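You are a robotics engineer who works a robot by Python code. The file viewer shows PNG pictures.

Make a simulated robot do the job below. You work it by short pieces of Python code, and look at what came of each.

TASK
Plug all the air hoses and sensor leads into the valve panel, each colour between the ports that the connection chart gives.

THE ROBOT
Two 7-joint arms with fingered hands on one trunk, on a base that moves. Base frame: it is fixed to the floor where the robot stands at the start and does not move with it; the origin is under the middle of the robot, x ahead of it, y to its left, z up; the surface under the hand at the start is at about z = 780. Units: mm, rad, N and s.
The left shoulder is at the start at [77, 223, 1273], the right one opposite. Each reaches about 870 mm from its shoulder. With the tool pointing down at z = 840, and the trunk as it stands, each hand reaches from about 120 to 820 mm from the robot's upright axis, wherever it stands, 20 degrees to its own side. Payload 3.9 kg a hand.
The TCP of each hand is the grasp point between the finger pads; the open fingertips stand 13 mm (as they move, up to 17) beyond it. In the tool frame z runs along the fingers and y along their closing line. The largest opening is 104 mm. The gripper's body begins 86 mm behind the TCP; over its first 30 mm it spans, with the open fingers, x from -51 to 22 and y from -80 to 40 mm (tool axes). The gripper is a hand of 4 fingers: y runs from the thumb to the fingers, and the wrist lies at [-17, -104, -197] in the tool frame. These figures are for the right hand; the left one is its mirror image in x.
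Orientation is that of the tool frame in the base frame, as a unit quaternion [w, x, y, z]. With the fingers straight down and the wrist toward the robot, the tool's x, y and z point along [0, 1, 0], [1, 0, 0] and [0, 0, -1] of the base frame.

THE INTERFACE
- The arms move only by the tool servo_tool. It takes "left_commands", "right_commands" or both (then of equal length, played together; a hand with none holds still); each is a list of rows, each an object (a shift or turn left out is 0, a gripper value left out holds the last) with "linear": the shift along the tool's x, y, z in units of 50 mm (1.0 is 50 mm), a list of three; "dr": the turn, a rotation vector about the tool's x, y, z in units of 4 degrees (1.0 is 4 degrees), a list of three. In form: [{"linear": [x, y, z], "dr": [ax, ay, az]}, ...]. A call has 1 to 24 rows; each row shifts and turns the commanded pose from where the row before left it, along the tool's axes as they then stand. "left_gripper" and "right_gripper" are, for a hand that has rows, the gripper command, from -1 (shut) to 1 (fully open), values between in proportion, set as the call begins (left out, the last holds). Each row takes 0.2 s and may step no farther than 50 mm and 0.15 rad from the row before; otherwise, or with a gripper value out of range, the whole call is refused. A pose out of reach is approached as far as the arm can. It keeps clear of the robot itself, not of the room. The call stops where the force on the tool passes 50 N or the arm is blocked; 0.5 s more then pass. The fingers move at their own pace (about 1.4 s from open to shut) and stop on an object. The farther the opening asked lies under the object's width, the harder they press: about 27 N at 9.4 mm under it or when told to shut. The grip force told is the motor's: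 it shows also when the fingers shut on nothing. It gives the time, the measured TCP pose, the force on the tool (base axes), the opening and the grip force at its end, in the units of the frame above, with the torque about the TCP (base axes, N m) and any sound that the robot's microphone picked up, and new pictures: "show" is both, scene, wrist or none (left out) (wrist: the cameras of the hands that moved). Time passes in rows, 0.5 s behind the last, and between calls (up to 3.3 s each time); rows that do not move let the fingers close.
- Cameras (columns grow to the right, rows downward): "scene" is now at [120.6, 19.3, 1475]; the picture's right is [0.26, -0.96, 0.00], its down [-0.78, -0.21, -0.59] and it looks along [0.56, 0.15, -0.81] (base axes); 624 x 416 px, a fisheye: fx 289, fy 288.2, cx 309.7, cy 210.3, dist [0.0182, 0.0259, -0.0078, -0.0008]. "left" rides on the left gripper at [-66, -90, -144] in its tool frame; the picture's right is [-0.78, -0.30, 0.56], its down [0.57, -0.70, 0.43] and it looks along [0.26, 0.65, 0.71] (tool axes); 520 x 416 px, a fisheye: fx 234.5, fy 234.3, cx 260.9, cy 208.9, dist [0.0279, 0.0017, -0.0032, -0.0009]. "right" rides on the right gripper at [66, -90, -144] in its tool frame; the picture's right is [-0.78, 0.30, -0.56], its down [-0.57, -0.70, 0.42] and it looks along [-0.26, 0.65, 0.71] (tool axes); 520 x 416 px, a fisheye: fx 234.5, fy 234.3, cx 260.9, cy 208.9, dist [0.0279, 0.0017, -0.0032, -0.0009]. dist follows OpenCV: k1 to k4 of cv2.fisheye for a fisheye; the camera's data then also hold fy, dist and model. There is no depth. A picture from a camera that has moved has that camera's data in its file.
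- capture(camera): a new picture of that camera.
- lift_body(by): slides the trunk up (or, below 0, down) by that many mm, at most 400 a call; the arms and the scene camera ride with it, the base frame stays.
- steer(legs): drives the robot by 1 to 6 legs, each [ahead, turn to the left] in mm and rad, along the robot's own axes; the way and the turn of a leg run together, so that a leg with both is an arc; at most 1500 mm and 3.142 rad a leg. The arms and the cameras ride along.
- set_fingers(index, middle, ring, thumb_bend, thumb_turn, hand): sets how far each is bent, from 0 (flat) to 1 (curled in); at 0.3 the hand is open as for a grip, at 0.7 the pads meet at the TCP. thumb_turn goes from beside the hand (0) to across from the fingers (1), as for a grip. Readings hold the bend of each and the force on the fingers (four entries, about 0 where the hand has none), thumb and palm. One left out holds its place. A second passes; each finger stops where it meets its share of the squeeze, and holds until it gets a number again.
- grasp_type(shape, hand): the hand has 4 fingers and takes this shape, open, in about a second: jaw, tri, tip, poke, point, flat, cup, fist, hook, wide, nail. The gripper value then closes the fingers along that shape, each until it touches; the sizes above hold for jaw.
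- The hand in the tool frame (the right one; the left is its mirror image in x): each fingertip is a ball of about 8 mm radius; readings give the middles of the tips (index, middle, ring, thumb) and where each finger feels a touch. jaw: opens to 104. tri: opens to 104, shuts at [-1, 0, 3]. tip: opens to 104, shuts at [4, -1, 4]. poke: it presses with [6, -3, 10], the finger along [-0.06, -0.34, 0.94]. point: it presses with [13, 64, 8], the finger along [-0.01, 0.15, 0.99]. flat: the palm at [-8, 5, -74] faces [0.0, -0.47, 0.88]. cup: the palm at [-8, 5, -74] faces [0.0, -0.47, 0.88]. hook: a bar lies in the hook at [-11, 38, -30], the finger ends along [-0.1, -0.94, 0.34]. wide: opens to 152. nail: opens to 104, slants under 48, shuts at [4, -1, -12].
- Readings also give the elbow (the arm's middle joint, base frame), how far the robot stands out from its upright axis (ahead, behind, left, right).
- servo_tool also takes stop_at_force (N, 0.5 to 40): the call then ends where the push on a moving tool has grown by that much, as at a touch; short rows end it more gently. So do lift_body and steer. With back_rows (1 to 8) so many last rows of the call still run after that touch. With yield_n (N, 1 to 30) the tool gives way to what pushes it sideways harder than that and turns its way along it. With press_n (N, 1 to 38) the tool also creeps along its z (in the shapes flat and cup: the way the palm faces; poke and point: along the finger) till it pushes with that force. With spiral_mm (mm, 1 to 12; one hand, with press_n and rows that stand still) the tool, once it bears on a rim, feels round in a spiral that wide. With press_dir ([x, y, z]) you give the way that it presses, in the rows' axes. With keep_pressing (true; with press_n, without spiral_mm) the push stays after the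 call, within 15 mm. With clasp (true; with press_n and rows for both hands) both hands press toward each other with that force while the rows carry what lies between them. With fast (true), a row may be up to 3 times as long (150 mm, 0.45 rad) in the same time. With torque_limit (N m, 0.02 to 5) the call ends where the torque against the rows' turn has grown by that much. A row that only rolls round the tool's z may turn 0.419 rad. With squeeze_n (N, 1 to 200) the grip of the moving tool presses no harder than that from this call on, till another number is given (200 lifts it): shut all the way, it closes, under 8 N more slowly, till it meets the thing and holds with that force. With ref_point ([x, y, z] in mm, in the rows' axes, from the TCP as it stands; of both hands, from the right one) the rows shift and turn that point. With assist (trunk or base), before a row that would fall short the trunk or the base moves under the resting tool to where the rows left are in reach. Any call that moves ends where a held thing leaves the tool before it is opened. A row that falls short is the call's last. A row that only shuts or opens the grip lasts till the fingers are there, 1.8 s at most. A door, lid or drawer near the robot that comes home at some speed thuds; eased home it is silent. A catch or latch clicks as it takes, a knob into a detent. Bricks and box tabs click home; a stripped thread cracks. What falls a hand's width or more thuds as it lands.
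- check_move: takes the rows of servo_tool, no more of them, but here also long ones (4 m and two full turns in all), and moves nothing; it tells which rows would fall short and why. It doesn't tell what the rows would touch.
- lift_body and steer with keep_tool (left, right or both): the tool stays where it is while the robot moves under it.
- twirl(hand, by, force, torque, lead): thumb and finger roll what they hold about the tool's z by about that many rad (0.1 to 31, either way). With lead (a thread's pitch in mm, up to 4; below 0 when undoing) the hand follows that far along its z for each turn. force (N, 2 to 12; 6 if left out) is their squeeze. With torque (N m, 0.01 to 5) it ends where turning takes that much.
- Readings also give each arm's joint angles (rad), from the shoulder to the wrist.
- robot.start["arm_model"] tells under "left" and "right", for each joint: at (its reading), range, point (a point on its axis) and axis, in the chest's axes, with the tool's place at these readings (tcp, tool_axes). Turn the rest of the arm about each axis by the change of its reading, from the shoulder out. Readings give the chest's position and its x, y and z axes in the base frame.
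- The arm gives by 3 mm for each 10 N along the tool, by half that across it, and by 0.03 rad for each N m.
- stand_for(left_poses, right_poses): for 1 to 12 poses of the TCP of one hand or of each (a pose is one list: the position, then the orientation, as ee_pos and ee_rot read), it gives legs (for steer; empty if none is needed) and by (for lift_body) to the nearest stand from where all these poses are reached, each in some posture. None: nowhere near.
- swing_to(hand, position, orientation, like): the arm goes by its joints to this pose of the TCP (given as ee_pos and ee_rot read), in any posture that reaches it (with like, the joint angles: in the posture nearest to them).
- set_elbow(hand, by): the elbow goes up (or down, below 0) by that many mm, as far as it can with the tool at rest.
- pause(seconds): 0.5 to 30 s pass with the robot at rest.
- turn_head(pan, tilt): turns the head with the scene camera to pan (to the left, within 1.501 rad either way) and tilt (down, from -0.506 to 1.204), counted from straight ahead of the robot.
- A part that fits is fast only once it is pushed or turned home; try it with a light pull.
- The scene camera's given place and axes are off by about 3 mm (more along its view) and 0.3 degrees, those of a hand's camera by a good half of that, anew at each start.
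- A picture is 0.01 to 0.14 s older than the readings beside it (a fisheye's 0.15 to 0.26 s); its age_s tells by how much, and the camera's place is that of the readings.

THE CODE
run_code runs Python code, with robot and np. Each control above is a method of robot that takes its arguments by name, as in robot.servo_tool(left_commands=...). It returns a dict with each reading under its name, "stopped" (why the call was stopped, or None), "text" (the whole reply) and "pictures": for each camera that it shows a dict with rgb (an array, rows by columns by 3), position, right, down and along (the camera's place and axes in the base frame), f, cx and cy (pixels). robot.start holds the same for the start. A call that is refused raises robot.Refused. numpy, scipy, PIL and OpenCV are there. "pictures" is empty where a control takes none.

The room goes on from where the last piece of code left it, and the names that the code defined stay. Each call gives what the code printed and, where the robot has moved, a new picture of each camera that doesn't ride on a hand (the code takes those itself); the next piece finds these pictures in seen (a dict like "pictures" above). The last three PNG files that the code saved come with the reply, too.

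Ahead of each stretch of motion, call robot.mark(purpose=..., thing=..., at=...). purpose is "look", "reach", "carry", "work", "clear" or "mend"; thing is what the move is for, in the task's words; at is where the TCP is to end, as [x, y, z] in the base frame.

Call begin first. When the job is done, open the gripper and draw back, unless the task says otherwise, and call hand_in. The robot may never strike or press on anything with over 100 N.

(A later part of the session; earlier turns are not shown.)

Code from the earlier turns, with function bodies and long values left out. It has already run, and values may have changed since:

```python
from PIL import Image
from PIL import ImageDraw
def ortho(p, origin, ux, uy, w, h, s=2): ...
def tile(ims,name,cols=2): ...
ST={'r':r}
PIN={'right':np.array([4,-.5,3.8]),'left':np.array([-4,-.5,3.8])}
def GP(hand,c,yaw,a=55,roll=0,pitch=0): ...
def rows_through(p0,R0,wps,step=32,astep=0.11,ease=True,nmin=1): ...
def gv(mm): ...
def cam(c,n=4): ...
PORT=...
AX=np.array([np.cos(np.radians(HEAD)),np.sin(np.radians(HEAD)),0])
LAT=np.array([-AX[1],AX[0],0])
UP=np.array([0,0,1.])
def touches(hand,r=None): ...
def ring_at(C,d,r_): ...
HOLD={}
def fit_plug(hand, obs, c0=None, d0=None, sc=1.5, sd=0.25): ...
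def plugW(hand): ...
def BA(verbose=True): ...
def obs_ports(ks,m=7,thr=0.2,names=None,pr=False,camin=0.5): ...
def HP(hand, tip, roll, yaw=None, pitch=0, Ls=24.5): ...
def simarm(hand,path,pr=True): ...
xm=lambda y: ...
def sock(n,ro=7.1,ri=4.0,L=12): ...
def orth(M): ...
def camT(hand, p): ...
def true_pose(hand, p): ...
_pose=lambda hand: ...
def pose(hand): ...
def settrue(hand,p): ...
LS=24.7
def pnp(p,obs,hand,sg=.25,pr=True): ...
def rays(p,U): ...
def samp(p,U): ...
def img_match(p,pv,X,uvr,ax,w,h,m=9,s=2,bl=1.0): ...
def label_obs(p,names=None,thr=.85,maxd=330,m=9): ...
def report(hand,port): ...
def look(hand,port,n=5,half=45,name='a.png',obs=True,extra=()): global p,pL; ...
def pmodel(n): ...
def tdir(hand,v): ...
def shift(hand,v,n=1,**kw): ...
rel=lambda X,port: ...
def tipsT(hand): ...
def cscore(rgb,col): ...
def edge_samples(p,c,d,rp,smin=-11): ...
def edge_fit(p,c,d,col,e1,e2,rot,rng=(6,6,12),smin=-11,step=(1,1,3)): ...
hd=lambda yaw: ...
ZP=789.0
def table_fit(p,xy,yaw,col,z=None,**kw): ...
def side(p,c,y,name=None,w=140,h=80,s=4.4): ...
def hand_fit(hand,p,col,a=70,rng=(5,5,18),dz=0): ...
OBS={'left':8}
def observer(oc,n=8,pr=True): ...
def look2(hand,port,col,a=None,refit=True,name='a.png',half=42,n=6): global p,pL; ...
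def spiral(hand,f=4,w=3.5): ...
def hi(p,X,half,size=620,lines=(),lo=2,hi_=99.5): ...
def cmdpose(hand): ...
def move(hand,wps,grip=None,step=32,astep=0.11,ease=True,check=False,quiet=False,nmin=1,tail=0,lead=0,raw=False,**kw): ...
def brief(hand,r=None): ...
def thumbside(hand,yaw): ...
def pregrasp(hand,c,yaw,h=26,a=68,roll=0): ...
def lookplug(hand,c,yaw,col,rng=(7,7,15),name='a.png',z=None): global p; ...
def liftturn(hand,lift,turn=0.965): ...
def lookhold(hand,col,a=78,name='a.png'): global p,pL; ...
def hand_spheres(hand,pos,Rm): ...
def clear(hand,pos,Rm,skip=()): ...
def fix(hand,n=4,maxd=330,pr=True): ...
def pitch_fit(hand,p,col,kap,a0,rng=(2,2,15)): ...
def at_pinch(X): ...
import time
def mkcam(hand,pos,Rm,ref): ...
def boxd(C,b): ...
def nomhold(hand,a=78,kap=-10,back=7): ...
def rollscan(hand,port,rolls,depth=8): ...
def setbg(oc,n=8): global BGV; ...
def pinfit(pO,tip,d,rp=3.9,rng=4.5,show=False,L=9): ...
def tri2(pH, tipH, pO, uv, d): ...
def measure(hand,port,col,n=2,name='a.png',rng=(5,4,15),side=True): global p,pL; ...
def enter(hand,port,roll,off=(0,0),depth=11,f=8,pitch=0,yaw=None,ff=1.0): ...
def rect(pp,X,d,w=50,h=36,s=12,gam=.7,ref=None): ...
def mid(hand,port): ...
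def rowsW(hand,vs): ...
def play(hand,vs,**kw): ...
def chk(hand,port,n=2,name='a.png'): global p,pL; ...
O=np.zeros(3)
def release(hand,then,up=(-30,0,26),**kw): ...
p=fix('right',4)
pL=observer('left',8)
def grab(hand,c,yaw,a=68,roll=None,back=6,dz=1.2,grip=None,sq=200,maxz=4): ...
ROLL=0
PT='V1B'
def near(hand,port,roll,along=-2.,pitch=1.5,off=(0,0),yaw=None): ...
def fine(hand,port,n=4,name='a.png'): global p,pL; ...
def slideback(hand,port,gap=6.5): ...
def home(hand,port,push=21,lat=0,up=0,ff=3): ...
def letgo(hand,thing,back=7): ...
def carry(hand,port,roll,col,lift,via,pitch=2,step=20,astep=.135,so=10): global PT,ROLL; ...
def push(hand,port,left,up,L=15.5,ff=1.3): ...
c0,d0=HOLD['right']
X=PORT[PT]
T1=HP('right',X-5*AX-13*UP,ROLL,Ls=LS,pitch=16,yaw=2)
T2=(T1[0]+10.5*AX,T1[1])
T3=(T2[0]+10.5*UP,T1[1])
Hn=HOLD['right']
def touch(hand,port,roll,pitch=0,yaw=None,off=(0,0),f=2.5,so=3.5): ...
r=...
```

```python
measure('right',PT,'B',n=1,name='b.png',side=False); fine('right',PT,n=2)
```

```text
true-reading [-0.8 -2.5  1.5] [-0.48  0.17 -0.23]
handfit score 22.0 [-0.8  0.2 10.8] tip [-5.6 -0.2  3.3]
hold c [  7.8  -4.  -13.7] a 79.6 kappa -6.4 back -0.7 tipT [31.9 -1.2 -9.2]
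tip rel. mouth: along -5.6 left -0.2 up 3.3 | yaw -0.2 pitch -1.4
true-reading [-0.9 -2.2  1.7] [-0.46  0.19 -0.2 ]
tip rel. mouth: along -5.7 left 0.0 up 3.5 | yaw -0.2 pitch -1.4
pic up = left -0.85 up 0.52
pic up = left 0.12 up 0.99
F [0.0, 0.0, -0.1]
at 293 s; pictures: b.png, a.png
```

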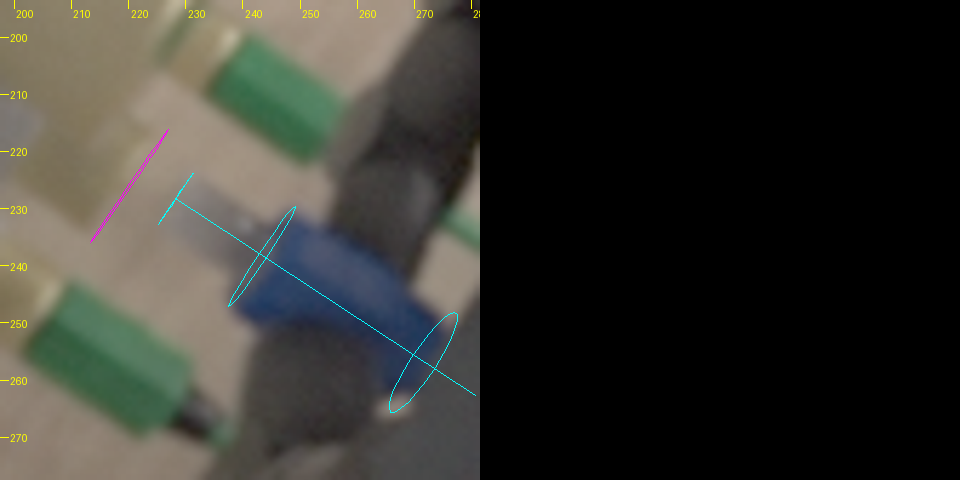

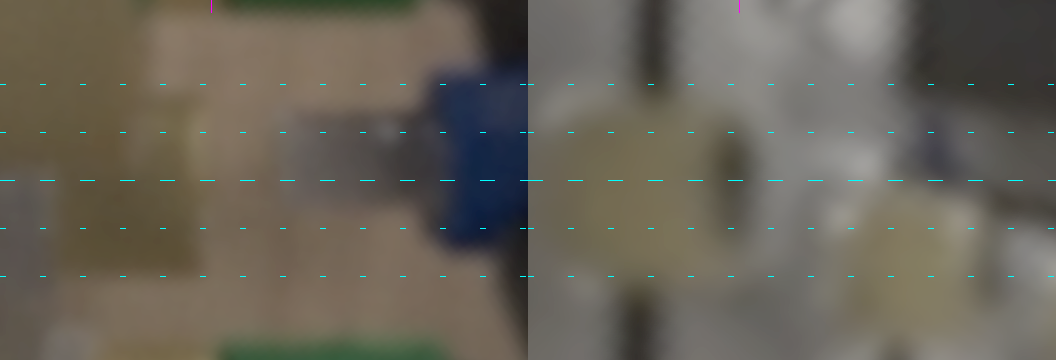

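```python
def quick(hand,port,col,kap=None):
    # hand camera only: pitch about the pinch line
    global p
    p=cam(hand,1); p0,R0=_pose(hand); ct,dt=HOLD[hand]; c=p0+R0@ct; d=R0@dt
    v=c-p['position']; v/=np.linalg.norm(v); nn=np.cross(d,v); nn/=np.linalg.norm(nn)
    ft=np.array(ST['r'][hand+'_fingertips']); ax=ft[0]-ft[3]; ax/=np.linalg.norm(ax)
    c,d,sc,x=edge_fit(p,c,d,col,d,nn,R0@ax,rng=(1.5,1,18),smin=-6,step=(1.5,1,4.5))
    HOLD[hand]=(R0.T@(c-p0),R0.T@d); dt=HOLD[hand][1]
    print('quick score %.1f'%sc,x.round(1),'a %.1f kappa %.1f'%(np.degrees(np.arccos(dt[2])),np.degrees(np.arctan2(-dt[1],abs(dt[0])))),end=' '); report(hand,port)
def tiprel(hand,port): c,d=plugW(hand); e=c+LS*d-PORT[port]; return np.array([e@AX,e@LAT,e[2]])
quick('right',PT,'B'); e=tiprel('right',PT)+[0,.5,2.0]
r=play('right',[-e[1]*LAT-e[2]*UP+(-e[0]-2.5)*AX]+[1.8*AX]*3,stop_at_force=2.5)
fine('right',PT,n=3)
```

```text
quick score 22.4 [ 1.1 -1.1  0.9] a 80.5 kappa -6.4 tip rel. mouth: along -4.6 left -0.9 up 4.4 | yaw -0.2 pitch -0.5
t 294.6 pinch [656.8, 317.9, 886.7] F [-1.0, -0.3, 0.2] tips [7.5, 5.7, -11.3] [8.7, -14.2, -13.3] ff [10.8, 0.0, 0.0, 0.0, 10.4, 0.1] q [0.74, 0.07, -0.72, 1.04, -0.03, -1.81, 2.25] elb [306.0, 224.0, 1074.0]
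   > right_touch: [[8.5, 4.1, -12.5], -, -, [9.5, -11.6, -13.1]]
   > stopped in row 4 (right hand): the force on the tool changed by as much as was asked; the commanded pose now l
true-reading [ 0.2 -1.7  0.1] [ 0.01  0.33 -0.26]
tip rel. mouth: along 2.1 left -1.4 up -4.5 | yaw -0.3 pitch -0.7
pic up = left -0.84 up 0.54
pic up = left 0.12 up 0.99
F [-1.0, -0.3, 0.2]
at 295 s; pictures: scene, a.png
```

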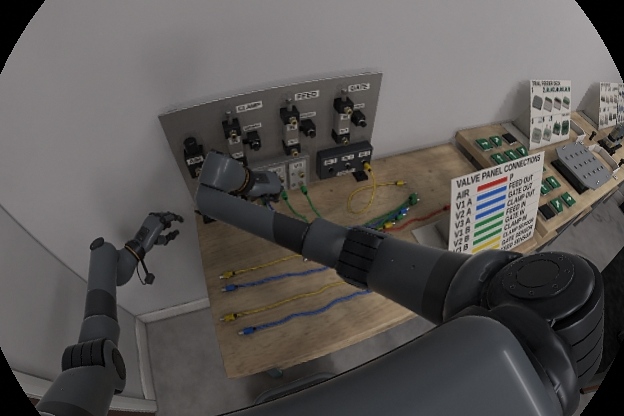

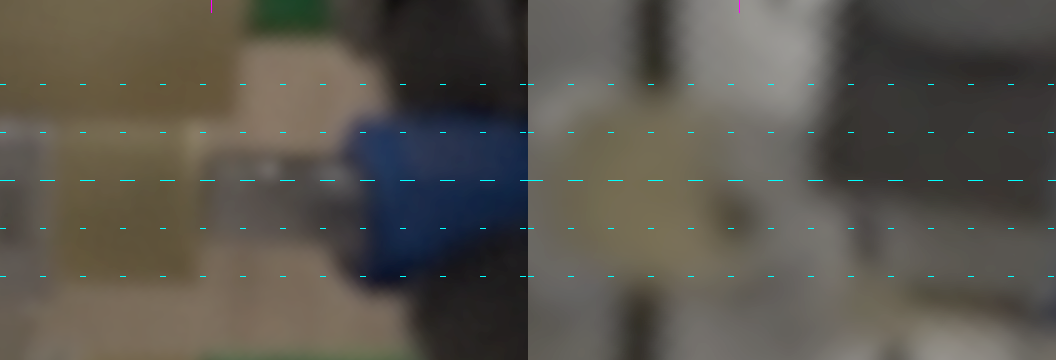

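```python
nomhold('right',80,-6,-.7); rollscan('right',PT,[20,25,30,35,40,45,50,60]); print(mid('right',PT), ST['r']['time'])
```

```text
V1A 20 [(-13.3, 'cam', 'ccyl'), (-12.7, 'cam', 'cIN'), (5.5, 'iPIP', 'V2A')] err 0.000 chart 225 margin 0.30
V1A 25 [(-13.3, 'cam', 'ccyl'), (-6.7, 'cam', 'cIN'), (5.2, 'iPIP', 'V2A')] err 0.000 chart 222 margin 0.33
V1A 30 [(-4.6, 'cam', 'ccyl'), (4.3, 'cam', 'csens'), (5.2, 'iPIP', 'V2A')] err 0.000 chart 220 margin 0.36
V1A 35 [(4.3, 'cam', 'csens'), (5.2, 'iPIP', 'V2A'), (9.6, 'cam', 'ccyl')] err 0.000 chart 218 margin 0.39
V1A 40 [(3.3, 'cam', 'csens'), (5.9, 'iPIP', 'V2A'), (13.0, 'cam', 'cS')] err 0.000 chart 217 margin 0.42
V1A 45 [(6.9, 'cam', 'csens'), (7.6, 'iPIP', 'V2A'), (16.2, 'iPIP', 'V2Bplug')] err 0.000 chart 216 margin 0.45
V1A 50 [(8.2, 'iprox', 'V2A'), (12.6, 'iPIP', 'V2Bplug'), (12.9, 'cam', 'fcyl')] err 0.000 chart 213 margin 0.47
V1A 60 [(-11.7, 'cam', 'fcyl'), (7.7, 'iPIP', 'V2Bplug'), (8.3, 'iprox', 'V2A')] err 0.000 chart 203 margin 0.52
[-23.55   1.65  -6.15] 294.6
at 295 s; pictures: none, as the robot has not moved
```

```python
r=play('right',[2.0*AX]+[2.2*UP-.15*AX]*4)
fine('right',PT,n=3); print(mid('right',PT))
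```

```text
t 296.3 pinch [657.9, 317.1, 895.0] F [-6.0, 0.1, -1.7] tips [7.5, 5.7, -11.3] [8.6, -15.1, -13.1] ff [10.5, 0.0, 0.0, 0.0, 10.2, 0.1] q [0.75, 0.07, -0.72, 1.05, -0.03, -1.83, 2.24] elb [307.0, 223.0, 1071.0]
   > right_touch: [[7.9, 4.1, -13.0], -, -, [8.9, -10.5, -12.5]]
true-reading [-0.7 -0.4 -0.8] [ 0.06  0.25 -0.34]
tip rel. mouth: along 1.7 left 0.5 up 1.6 | yaw 0.1 pitch -1.2
pic up = left -0.86 up 0.52
pic up = left 0.12 up 0.99
F [-6.0, 0.1, -1.7]
[-22.55   1.35   2.05]
at 297 s; pictures: scene, a.png
```

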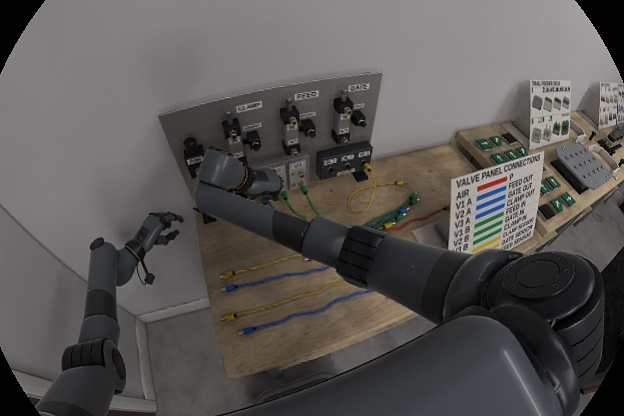

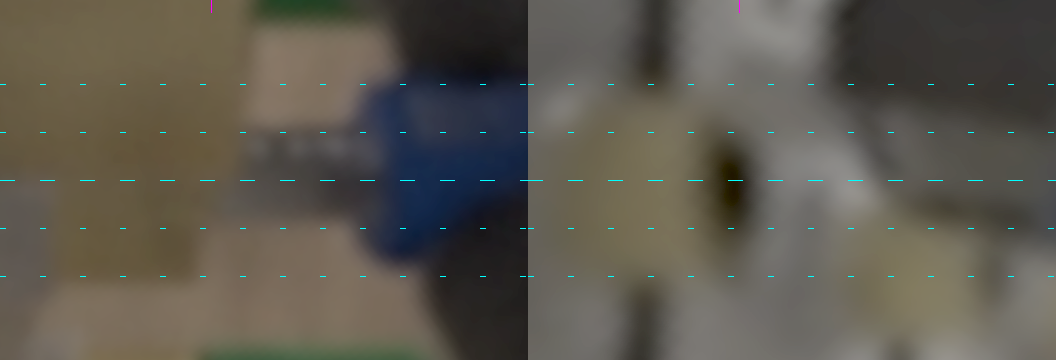

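```python
nomhold('right',80,-8,-.7); ROLL=46; X=PORT[PT]
path=[HP('right',X-20*AX,4,Ls=LS),HP('right',X-27*AX,25,Ls=LS),HP('right',X-14*AX,ROLL,Ls=LS)]
_,pp=rows_through(*pose('right'),path,step=10,astep=.1); print([clear('right',*t,skip=[PT])[0] for t in pp]); simarm('right',pp)
r=move('right',path,step=10,astep=.1)
nomhold('right',95,-4,-.7)
measure('right',PT,'B',n=2,name='b.png',side=False); fine('right',PT,n=2)
```

```text
[(12.4, 'cam', 'ccyl'), (17.8, 'cam', 'ccyl'), (24.3, 'cam', 'ccyl'), (19.2, 'cam', 'cIN'), (11.5, 'cam', 'cIN'), (9.5, 'cam', 'cIN'), (11.9, 'cam', 'cIN'), (18.6, 'cam', 'cIN'), (20.0, 'cam', 'cS'), (20.6, 'cam', 'cS'), (17.6, 'iPIP', 'V2Bplug'), (16.0, 'iPIP', 'V2Bplug')]
  sim: maxerr 0.000 minchart 215 endchart 215 margin 0.16 q [ 0.43  0.14 -0.32  1.5   0.33 -1.56  2.06] elb [ 238.  176. 1022.] wrist [ 573.  258. 1082.]
t 299.4 pinch [639.5, 319.5, 890.4] F [-0.3, 0.3, -0.3] tips [8.2, 7.0, -12.4] [8.6, -15.1, -13.1] ff [11.2, 0.1, 0.0, 0.1, 10.9, 0.0] q [0.43, 0.22, -0.39, 1.53, 0.41, -1.54, 2.12] elb [240.0, 155.0, 1025.0]
   > right_touch: [[6.9, 3.9, -11.6], -, -, [9.3, -11.0, -13.0]]
   err [-2.2  1.1 -0. ] [-0.  -0.1  0.5]
true-reading [ 0.3 -0.9  0. ] [-0.12 -0.07 -0.01]
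handfit score 22.5 [-0.  -0.1 -2.9] tip [-16.6  -2.1   4.8]
hold c [  8.3  -4.3 -13. ] a 92.1 kappa -3.9 back -0.2 tipT [ 32.9  -2.6 -13.9]
tip rel. mouth: along -16.6 left -2.1 up 4.8 | yaw -5.7 pitch 11.4
true-reading [ 0.4 -0.9 -0. ] [-0.12 -0.08 -0.02]
tip rel. mouth: along -16.4 left -2.1 up 4.7 | yaw -5.7 pitch 11.4
pic up = left 0.97 up 0.22
pic up = left 0.12 up 0.99
F [-0.3, 0.3, -0.3]
at 300 s; pictures: scene, b.png, a.png
```

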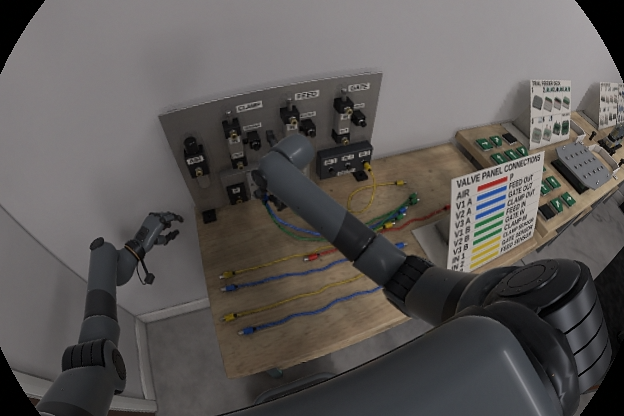

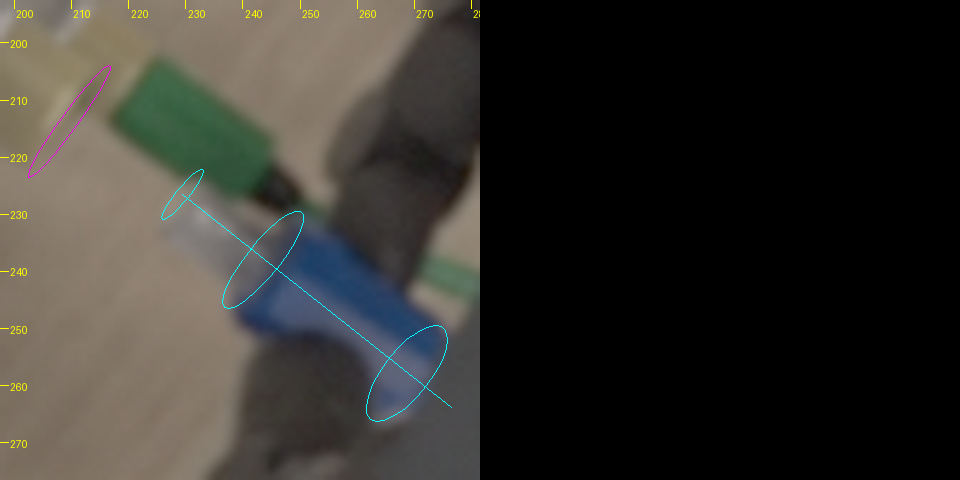

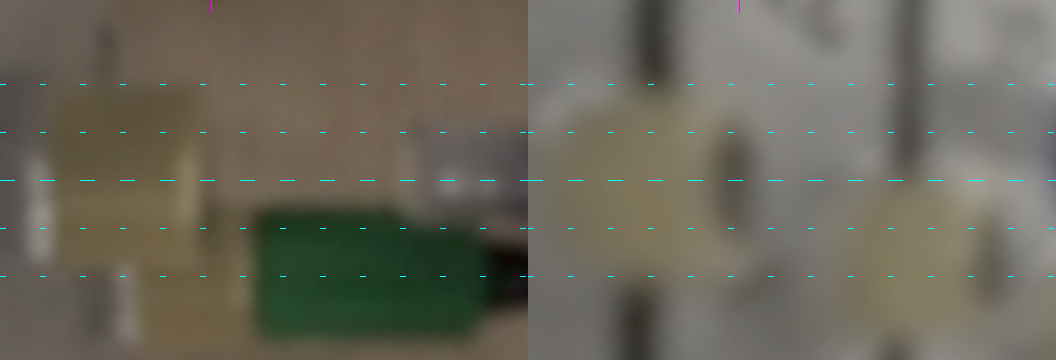

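```python
print(ST['r']['right_bend'],mid('right',PT))
r=robot.set_fingers(thumb_turn=0.96,hand='right'); ST['r']=r; brief('right'); print(r['right_bend'])
def fine(hand,port,n=3,name='a.png',w=60,sh=10,s=10):
    global p,pL
    oc='left' if hand=='right' else 'right'; p=fix(hand,n,pr=False); X=PORT[port]; ims=[rect2(p,X,w,s)]
    if oc in OBS: pL=observer(oc,2*n,pr=False); ims.append(rect2(pL,X,w,s,gam=.55))
    tile(ims,name); report(hand,port)
    for q in [p]+([pL] if oc in OBS else []):
        v=X-q['position']; nn=np.cross(AX,v); nn/=np.linalg.norm(nn); nn*=np.sign(nn[2]); print('pic up = left %.2f up %.2f'%(nn@LAT,nn[2]))
    print('F',ST['r'][hand+'_force'],'mid',mid(hand,port).round(1))
def rect2(pp,X,w=60,s=10,h=30,gam=.65,d=None):
    d=AX if d is None else d
    v=X-pp['position']; n=np.cross(d,v); n/=np.linalg.norm(n); n*=np.sign(n[2])
    im=np.float32(ortho(pp,X+d*15+n*h/2,-d,-n,w,h,s)); im=(np.clip(im,0,255)/255.)**gam
    lo,hi_=np.percentile(im,1),np.percentile(im,99.5); im=Image.fromarray((255*np.clip((im-lo*.8)/(hi_*1.05-lo*.8),0,1)).astype(np.uint8)); dr=ImageDraw.Draw(im)
    for k in (-8,-4,0,4,8):
        for x0 in range(0,int(w*s),50): dr.line([x0,(h/2-k)*s,x0+(14 if k==0 else 5),(h/2-k)*s],fill=(0,255,255))
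    dr.line([15*s,0,15*s,12],fill=(255,0,255)); return im
nomhold('right',92,-12,-.5)
fine('right',PT)
```

```text
[0.76, 1.0, 1.0, 0.5, 0.95] [-40.75   1.15  -0.45]
t 300.4 pinch [639.7, 319.7, 890.4] F [0.25, 0.18, -0.47] tips [8.2, 7.0, -12.4] [7.2, -14.9, -13.1] ff [10.5, 0.0, 0.0, 0.0, 10.4, 0.0] q [0.43, 0.22, -0.39, 1.53, 0.41, -1.54, 2.12] elb [240.0, 155.0, 1025.0]
   > right_touch: [[6.8, 3.8, -11.7], -, -, [8.2, -10.5, -13.4]]
[0.76, 1.0, 1.0, 0.5, 0.97]
true-reading [ 0.5 -0.9 -0.4] [-0.07 -0.05 -0.1 ]
tip rel. mouth: along -15.9 left -4.1 up 1.9 | yaw -11.1 pitch 5.4
pic up = left 0.98 up 0.22
pic up = left 0.12 up 0.99
F [0.1, -0.7, -0.4] mid [-41.2   1.3  -0.7]
at 302 s; pictures: scene, a.png
```

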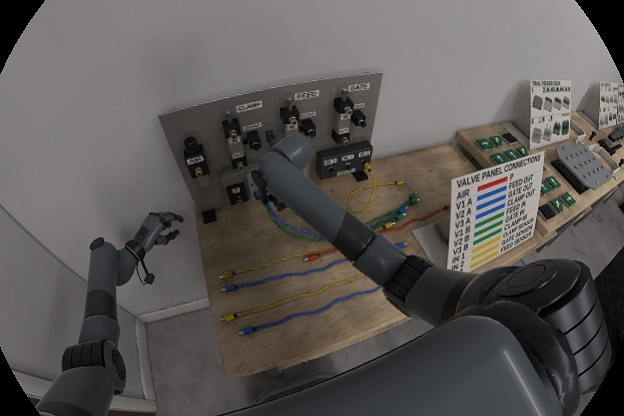

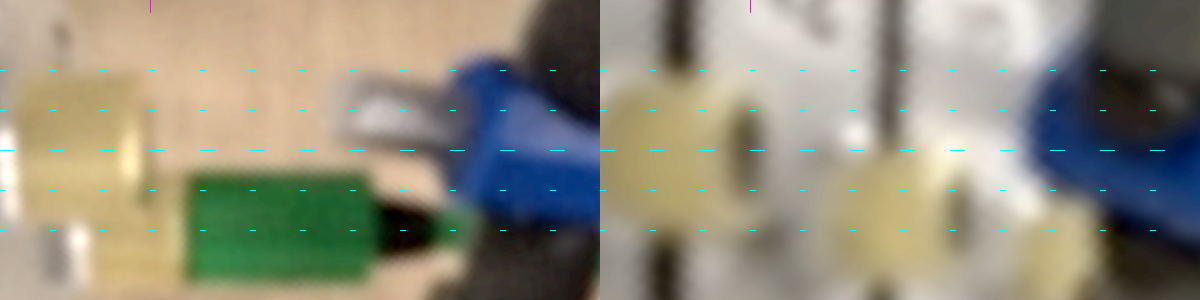

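```python
r=robot.set_fingers(thumb_turn=0.935,hand='right'); ST['r']=r; brief('right'); print(r['right_bend'])
fine('right',PT)
```

```text
t 306.7 pinch [639.6, 319.7, 890.4] F [-0.7, -0.24, -0.37] tips [8.2, 7.0, -12.4] [13.3, -16.5, -13.1] ff [10.7, 0.1, 0.0, 0.0, 10.7, 0.0] q [0.43, 0.22, -0.39, 1.53, 0.41, -1.54, 2.12] elb [240.0, 155.0, 1025.0]
   > right_touch: [[7.8, 4.2, -13.1], -, -, [11.9, -10.1, -12.5]]
[0.75, 1.0, 1.0, 0.5, 0.92]
true-reading [ 0.4 -1.1 -0.2] [-0.08 -0.03 -0.04]
tip rel. mouth: along -16.1 left -4.3 up 2.1 | yaw -11.0 pitch 5.3
pic up = left 0.98 up 0.22
pic up = left 0.12 up 0.99
F [-0.9, -0.1, 0.1] mid [-38.4   1.8   0.5]
at 309 s; pictures: scene, a.png
```

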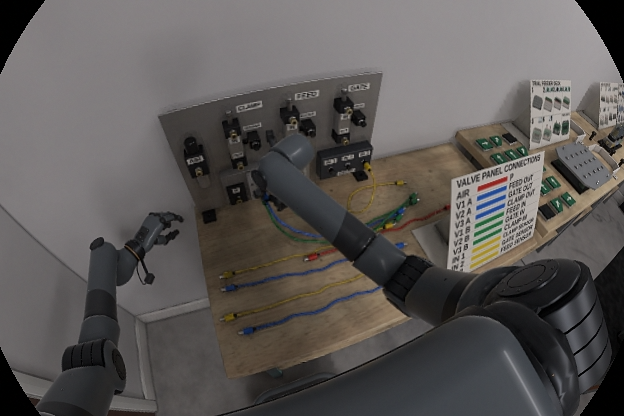

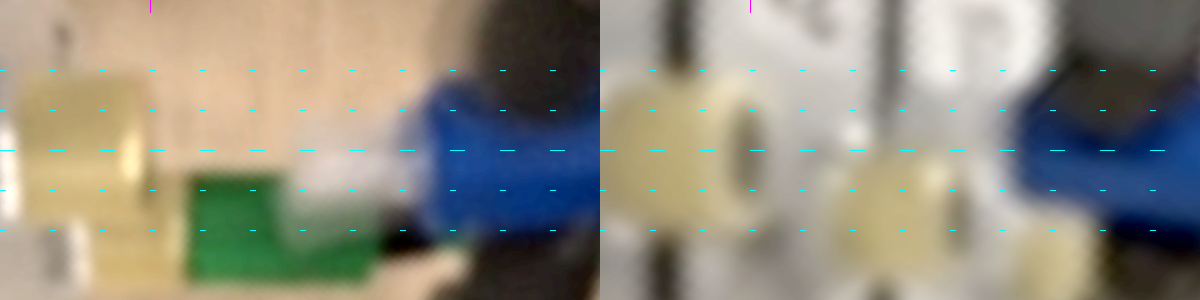

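```python
fine('right',PT,n=2,name='b.png'); print(ST['r']['time']); time.sleep(1.5); fine('right',PT,n=2)
```

```text
true-reading [ 0.6 -0.9 -0.4] [-0.07 -0.04 -0.1 ]
tip rel. mouth: along -15.9 left -4.1 up 1.9 | yaw -11.1 pitch 5.4
pic up = left 0.98 up 0.22
pic up = left 0.12 up 0.99
F [-0.9, -0.1, 0.1] mid [-38.4   1.8   0.5]
306.7
true-reading [ 0.6 -0.9 -0.4] [-0.07 -0.04 -0.1 ]
tip rel. mouth: along -15.9 left -4.1 up 1.9 | yaw -11.1 pitch 5.4
pic up = left 0.98 up 0.22
pic up = left 0.12 up 0.99
F [-0.9, -0.1, 0.1] mid [-38.4   1.8   0.5]
at 318 s; pictures: b.png, a.png
```

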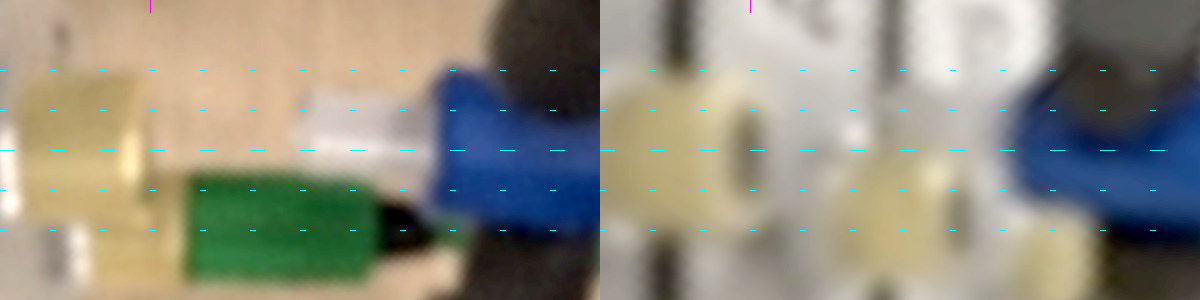

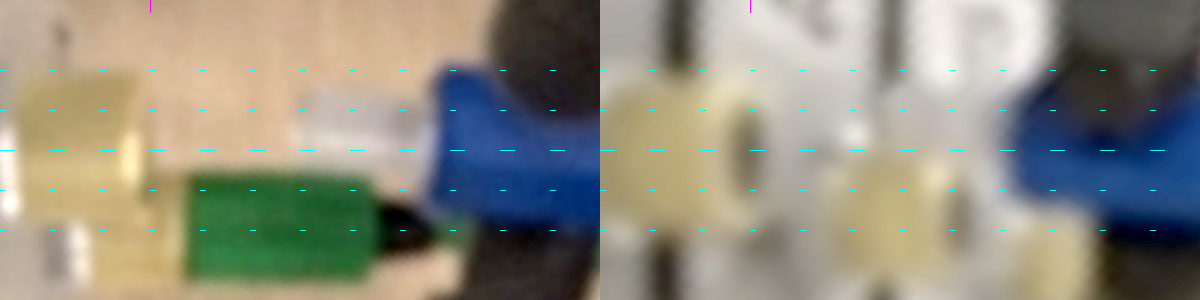

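```python
robot.mark(purpose='carry',thing='blue hose plug to V1A',at=(pose('right')[0]+13*AX-5*UP).round().tolist())
v=13*AX-2.2*LAT-5.3*UP
r=play('right',[v*.45,v*.4,v*.15,O]); fine('right',PT,n=2)
```

```text
t 318.9 pinch [653.7, 317.0, 883.6] F [-0.2, -0.7, -0.9] tips [8.6, 9.1, -13.0] [11.3, -15.9, -13.5] ff [12.3, 0.1, 0.0, 0.0, 11.6, 0.0] q [0.47, 0.22, -0.38, 1.46, 0.42, -1.51, 2.1] elb [252.0, 159.0, 1030.0]
   > right_touch: [[8.0, 4.1, -12.5], -, -, [9.6, -9.6, -13.1]]
true-reading [-0.2  0.2  0.7] [-0.    0.26 -0.12]
tip rel. mouth: along -2.5 left -5.4 up -3.9 | yaw -11.1 pitch 5.0
pic up = left 0.97 up 0.24
pic up = left 0.12 up 0.99
F [-0.2, -0.7, -0.9] mid [-25.   -1.8  -7. ]
at 323 s; pictures: scene, a.png
```

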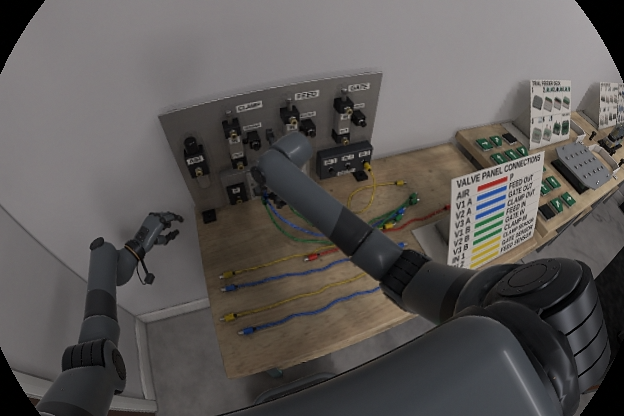

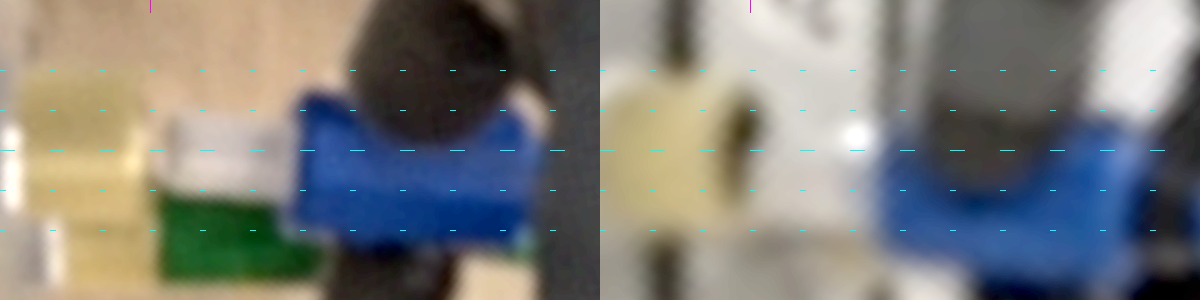

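```python
robot.mark(purpose='work',thing='blue hose plug into V1A',at=(pose('right')[0]+12*AX+4*UP).round().tolist())
r=play('right',[.4*LAT+1.2*UP,1.5*AX,2.5*AX+.3*UP,2.5*AX+.8*UP,2*AX+1*UP,O]); fine('right',PT,n=2)
```

```text
t 324.2 pinch [659.8, 316.1, 887.1] F [-5.5, -0.1, -0.9] tips [8.6, 9.1, -13.0] [10.4, -16.6, -13.9] ff [12.5, 0.1, 0.0, 0.0, 12.2, 0.0] q [0.5, 0.22, -0.38, 1.43, 0.43, -1.51, 2.09] elb [260.0, 160.0, 1034.0]
   > right_touch: [[8.0, 4.1, -12.2], -, -, [9.9, -10.4, -13.6]]
true-reading [-0.5 -0.2 -0.1] [-0.01  0.07  0.06]
tip rel. mouth: along 3.3 left -6.6 up -1.2 | yaw -11.2 pitch 5.2
pic up = left 0.97 up 0.24
pic up = left 0.12 up 0.99
F [-5.5, -0.1, -0.9] mid [-19.4  -2.4  -3.2]
at 324 s; pictures: scene, a.png
```

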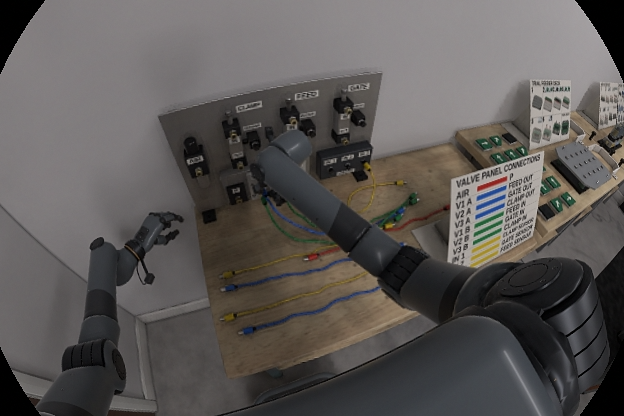

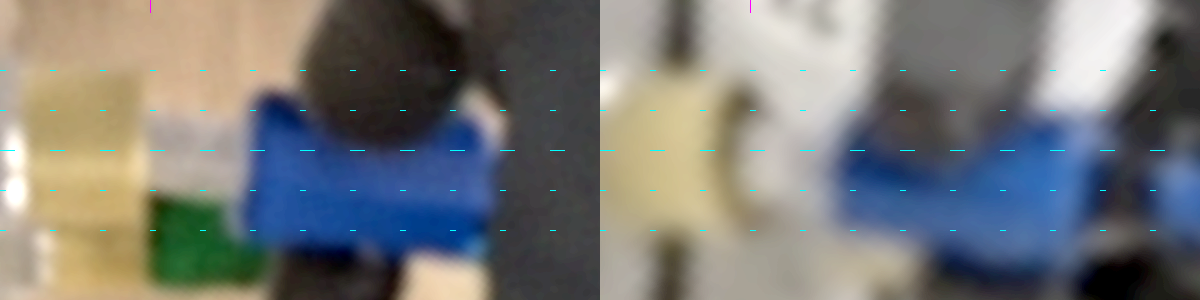

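```python
r=play('right',[1.5*AX+1.4*LAT+1.6*UP,2*AX+1.2*LAT+1.4*UP,2.5*AX+.3*UP,O]); fine('right',PT,n=2)
```

```text
t 325.1 pinch [663.3, 317.1, 890.3] F [-10.0, -2.1, -3.7] tips [8.6, 9.1, -13.0] [10.7, -15.7, -14.2] ff [14.2, 0.1, 0.0, 0.0, 10.5, 0.1] q [0.51, 0.22, -0.38, 1.41, 0.44, -1.51, 2.1] elb [263.0, 164.0, 1035.0]
   > right_touch: [[7.8, 5.0, -12.6], -, -, [8.7, -10.2, -12.2]]
true-reading [-0.6 -0.5 -0. ] [0.08 0.08 0.07]
tip rel. mouth: along 6.8 left -5.9 up 1.9 | yaw -11.3 pitch 4.9
pic up = left 0.97 up 0.23
pic up = left 0.12 up 0.99
F [-10.0, -2.1, -3.7] mid [-15.7  -1.8  -0.2]
at 325 s; pictures: scene, a.png
```

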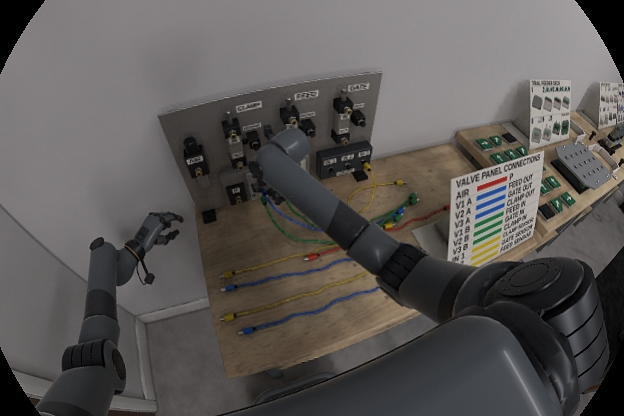

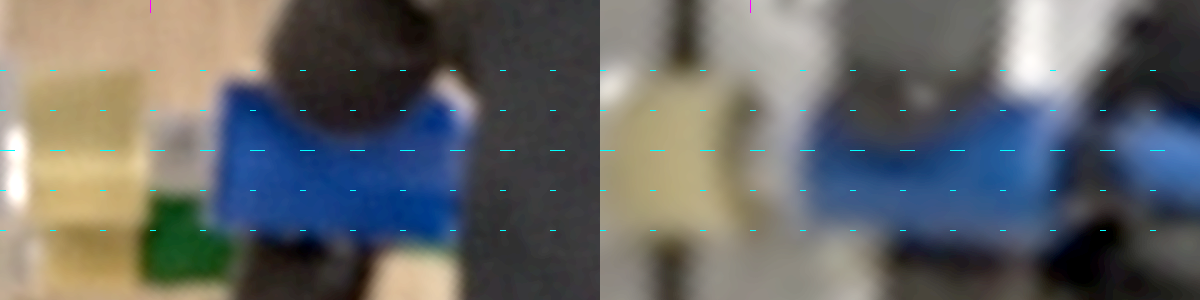

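```python
def chk(hand,port,n=2,name='a.png'):
    global p,pL
    oc='left' if hand=='right' else 'right'; p=fix(hand,n,pr=False); X=PORT[port]; ims=[rect2(p,X,62,8)]
    if oc in OBS: pL=observer(oc,n,pr=False); ims.append(rect2(pL,X,62,8,gam=.55))
    tile(ims,name); print('mid',mid(hand,port).round(1))
slideback('right',PT,6.8); r=home('right',PT,lat=0,up=0,ff=1.2)
```

```text
t 326.8 pinch [641.9, 320.9, 892.5] F [-0.5, 0.7, 0.1] tips [7.8, 10.5, -10.9] [9.7, -16.5, -12.6] ff [3.3, 0.1, 0.0, 0.1, 3.0, 0.0] q [0.44, 0.22, -0.38, 1.53, 0.4, -1.55, 2.11] elb [242.0, 157.0, 1024.0]
   > right_touch: [[8.2, 4.1, -11.4], -, -, [9.9, -10.3, -12.0]]
mid [-37.8   2.7   0.3]
t 328.4 pinch [663.2, 319.3, 892.4] F [-1.2, 0.2, -1.0] tips [7.8, 10.5, -10.9] [11.2, -16.9, -13.4] ff [1.9, 0.1, 0.1, 0.0, 1.7, 0.1] q [0.5, 0.21, -0.37, 1.43, 0.42, -1.52, 2.09] elb [261.0, 164.0, 1035.0]
   > right_touch: [[6.4, 5.1, -12.4], -, -, [11.2, -10.3, -12.9]]
true-reading [-1.8 -0.3  0.1] [-0.09  0.06  0.03]
mid [-15.8   1.5   0.8]
at 328 s; pictures: scene, a.png
```

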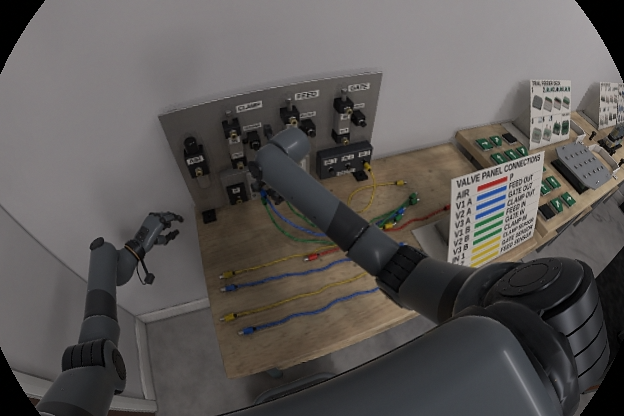

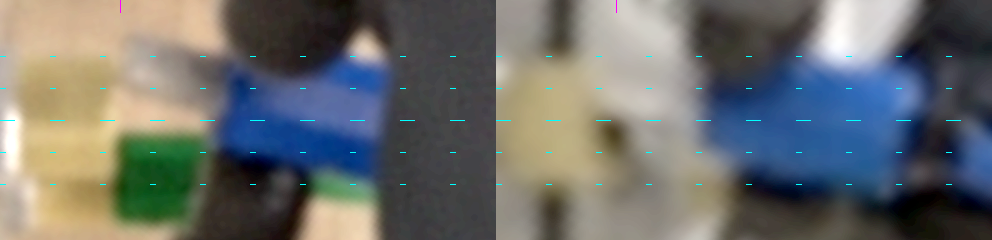

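```python
robot.mark(purpose='mend',thing='blue hose plug, grip it anew',at=GP('right',[560,365,ZP],70,68)[0].round().tolist())
r=play('right',[-2*AX,-3*AX,-5*AX,-6*AX],right_gripper=-1,squeeze_n=200); print(r['right_grip_width']); chk('right',PT,n=1)
```

```text
t 329.7 pinch [646.9, 318.6, 892.5] F [0.4, -1.1, -0.6] tips [8.2, 6.6, -12.4] [2.4, -13.9, -13.3] ff [10.2, 0.0, 0.0, 0.0, 10.7, 0.0] q [0.45, 0.21, -0.37, 1.51, 0.4, -1.55, 2.11] elb [244.0, 158.0, 1026.0]
   > right_touch: [[6.1, 4.1, -12.0], -, -, [4.6, -10.6, -12.2]]
5.6
true-reading [-1.1  0.4  0.2] [-0.11  0.02  0.06]
mid [-36.4   0.2   0.8]
at 330 s; pictures: scene, a.png
```

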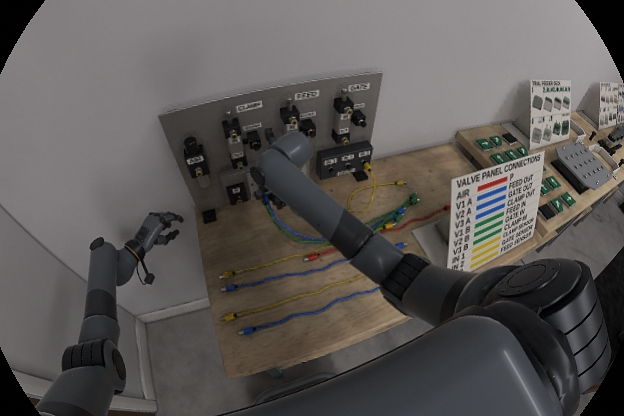

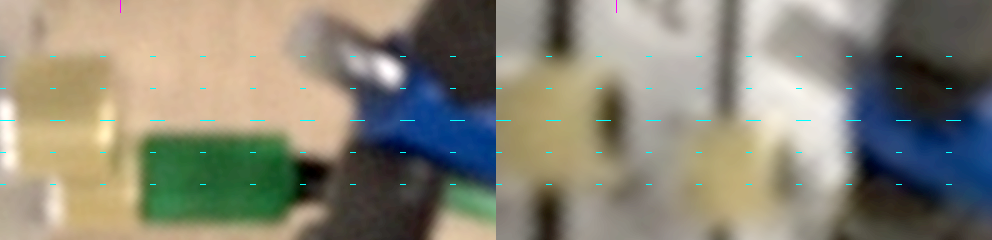

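```python
path=[GP('right',[606,338,880],18,72,28),GP('right',[566,368,828],62,69,4),GP('right',[556,376,ZP+3],76,68,-1)]
_,pp=rows_through(*pose('right'),path); print(min(clear('right',*t)[0] for t in pp))
r=move('right',path,step=20,astep=.135)
p0,R0=pose('right'); r=play('right',[(791.5-(p0+R0@PIN['right'])[2])*UP,O,O],right_gripper=gv(24))
c,yaw=lookplug('right',np.array([554,368,ZP]),78,'B',rng=(9,7,18))
```

```text
(12.3, 'iDIP', 'V1Bhose')
t 332.7 pinch [555.4, 375.8, 793.2] F [-0.6, 1.5, 1.3] tips [8.2, 6.6, -12.4] [4.8, -14.4, -13.5] ff [12.4, 0.0, 0.0, 0.0, 13.2, 0.0] q [0.34, 0.51, -1.06, 1.61, -0.1, -1.01, 1.85] elb [202.0, 88.0, 1031.0]
   > right_touch: [[7.5, 3.1, -11.9], -, -, [7.0, -10.6, -12.1]]
   err [-0.6 -0.2  1.2] [-0.   0.2  0. ]
t 333.8 pinch [556.8, 376.7, 790.7] F [0.16, 0.16, 0.05] tips [8.8, 18.2, -12.0] [3.0, -22.7, -13.8] ff [0.0, 0.1, 0.0, 0.0, 0.0, 0.0] q [0.34, 0.51, -1.06, 1.6, -0.1, -1.01, 1.86] elb [202.0, 84.0, 1026.0]
true-reading [-0.5 -0.6 -0.2] [ 0.07 -0.08  0.05]
plug [551.9 375.3 789. ] yaw 71.6 score 31.8 [ 6.7  3.5 -6.4]
at 334 s; pictures: scene, a.png
```

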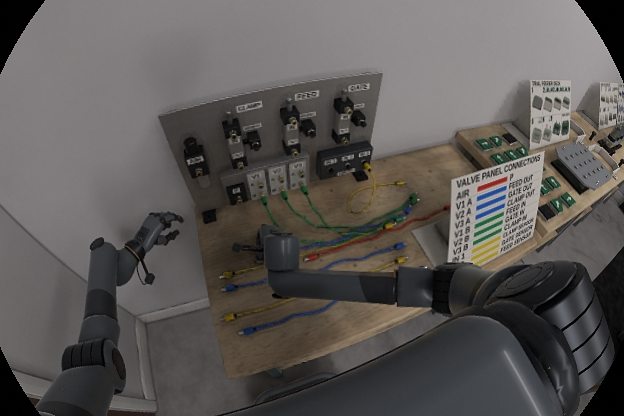

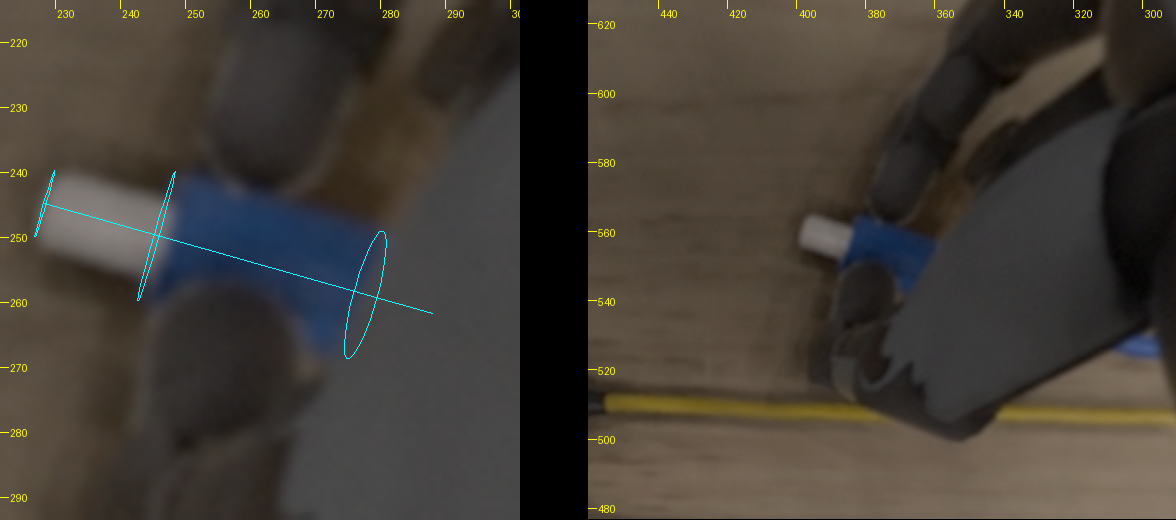

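```python
c,yaw=lookplug('right',c,yaw,'B',name='b.png')
ok=grab('right',c,yaw+2,back=5.5)
def carry(hand,port,roll,col,lift,via,pitch=2,step=20,astep=.135,so=10,turn=.965):
    global PT,ROLL
    PT,ROLL=port,roll; nomhold(hand,82,-13,5)
    T=HP(hand,PORT[port]-so*AX,roll,Ls=LS,pitch=pitch)
    robot.mark(purpose='carry',thing={'G':'green hose','B':'blue hose','R':'red hose','Y':'yellow sensor lead'}[col]+' plug to '+port,at=T[0].round().tolist())
    if not liftturn(hand,lift,turn): return False
    path=[HP(hand,PORT[port]+np.array(v[:3],float),v[4] if len(v)>4 else roll*.7,yaw=v[3],Ls=LS) for v in via]+[T]
    r=move(hand,path,step=step,astep=astep,tail=1)
    if r['stopped']: return False
    fine(hand,port,n=2); return True
if ok: carry('right','V1A',42,'B',(0,0,24),[(-72,26,-28,38,24)],pitch=0,so=9)
```

```text
true-reading [-0.5 -0.6 -0.2] [ 0.08 -0.08  0.05]
plug [551.9 375.3 789. ] yaw 71.6 score 32.1 [ 0.   0.  -0.1]
down: tips z [np.float64(788.6), np.float64(788.9)] F [-1.6, -1.7, 3.1]
closed: w 7.1 [24.2, 0.0, 0.1, 0.0, 28.0, 0.0] [[6.5, 4.2, -13.0], None, None, [-0.3, -9.1, -13.2]]
t 339.2 pinch [552.2, 368.8, 811.2] F [0.05, -0.3, -0.09] tips [7.6, 7.6, -10.7] [14.4, -17.0, -12.8] ff [11.1, 0.0, 0.0, 0.0, 11.0, 0.0] q [0.3, 0.53, -1.02, 1.69, -0.12, -1.09, 1.86] elb [196.0, 78.0, 1028.0]
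   > right_touch: [[10.8, 3.8, -11.1], -, -, [11.0, -11.4, -12.2]]
t 342.0 pinch [639.5, 317.9, 889.8] F [0.2, -0.4, -0.8] tips [7.6, 7.6, -10.7] [13.0, -17.1, -13.1] ff [11.8, 0.0, 0.0, 0.0, 11.7, 0.0] q [0.48, 0.38, -0.55, 1.56, 0.52, -1.49, 2.17] elb [255.0, 121.0, 1044.0]
   > right_touch: [[9.2, 4.4, -11.2], -, -, [10.7, -10.1, -11.8]]
   err [-1.7  0.1 -0.5] [ 0.1  0.2 -0.1]
true-reading [-0.1 -1.2 -0.7] [0.15 0.32 0.01]
tip rel. mouth: along -10.7 left -1.3 up -1.6 | yaw -0.1 pitch -0.5
pic up = left 0.99 up 0.16
pic up = left 0.12 up 0.99
F [0.2, -0.4, -0.8] mid [-39.    1.2  -0.7]
at 343 s; pictures: scene, b.png, a.png
```

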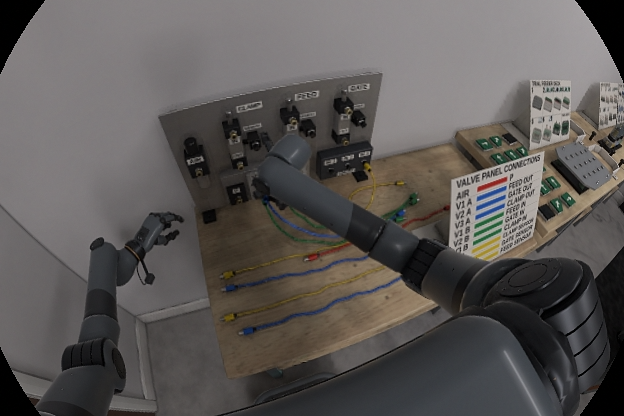

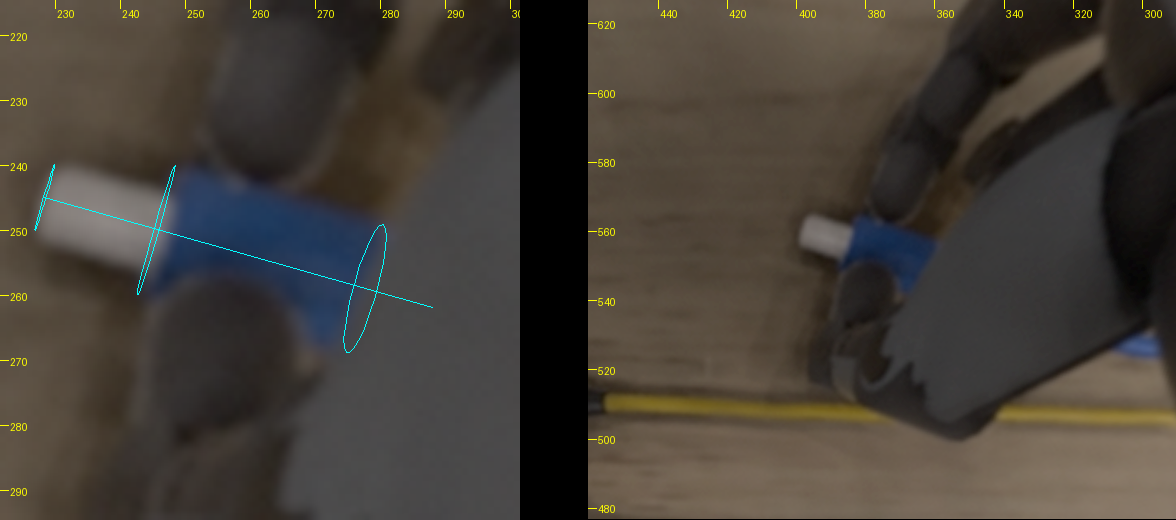

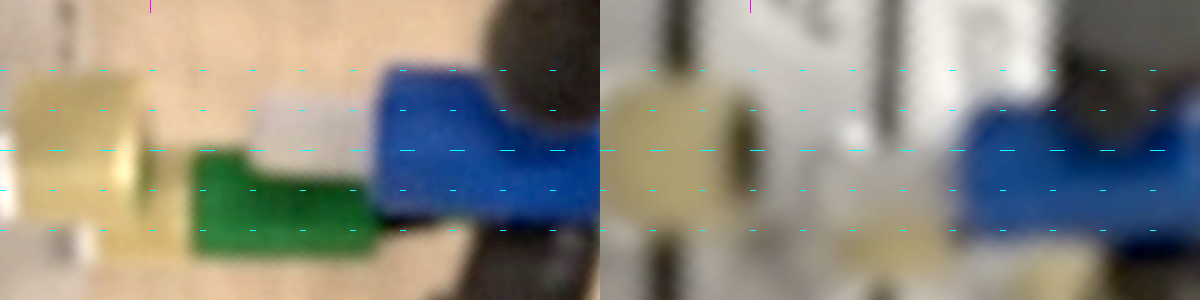

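```python
def nudge(hand,port,along,left,up,n=2):
    v=along*AX+left*LAT+up*UP; r=play(hand,[v*.6,v*.4,O]); fine(hand,port,n=n)
nudge('right',PT,8,-1.7,2.0)
```

```text
t 347.7 pinch [648.2, 315.7, 892.5] F [0.0, -0.6, -0.6] tips [7.6, 7.6, -10.7] [13.0, -17.1, -13.1] ff [12.2, 0.0, 0.1, 0.1, 11.5, 0.1] q [0.5, 0.38, -0.55, 1.53, 0.52, -1.48, 2.16] elb [258.0, 123.0, 1047.0]
   > right_touch: [[8.9, 4.2, -10.7], -, -, [11.4, -10.2, -12.0]]
true-reading [-1.  -0.6 -1.7] [0.08 0.28 0.08]
tip rel. mouth: along -2.8 left -2.6 up 0.2 | yaw -0.1 pitch -0.5
pic up = left 0.99 up 0.16
pic up = left 0.12 up 0.99
F [0.0, -0.6, -0.6] mid [-30.3  -0.8   2. ]
at 350 s; pictures: scene, a.png
```

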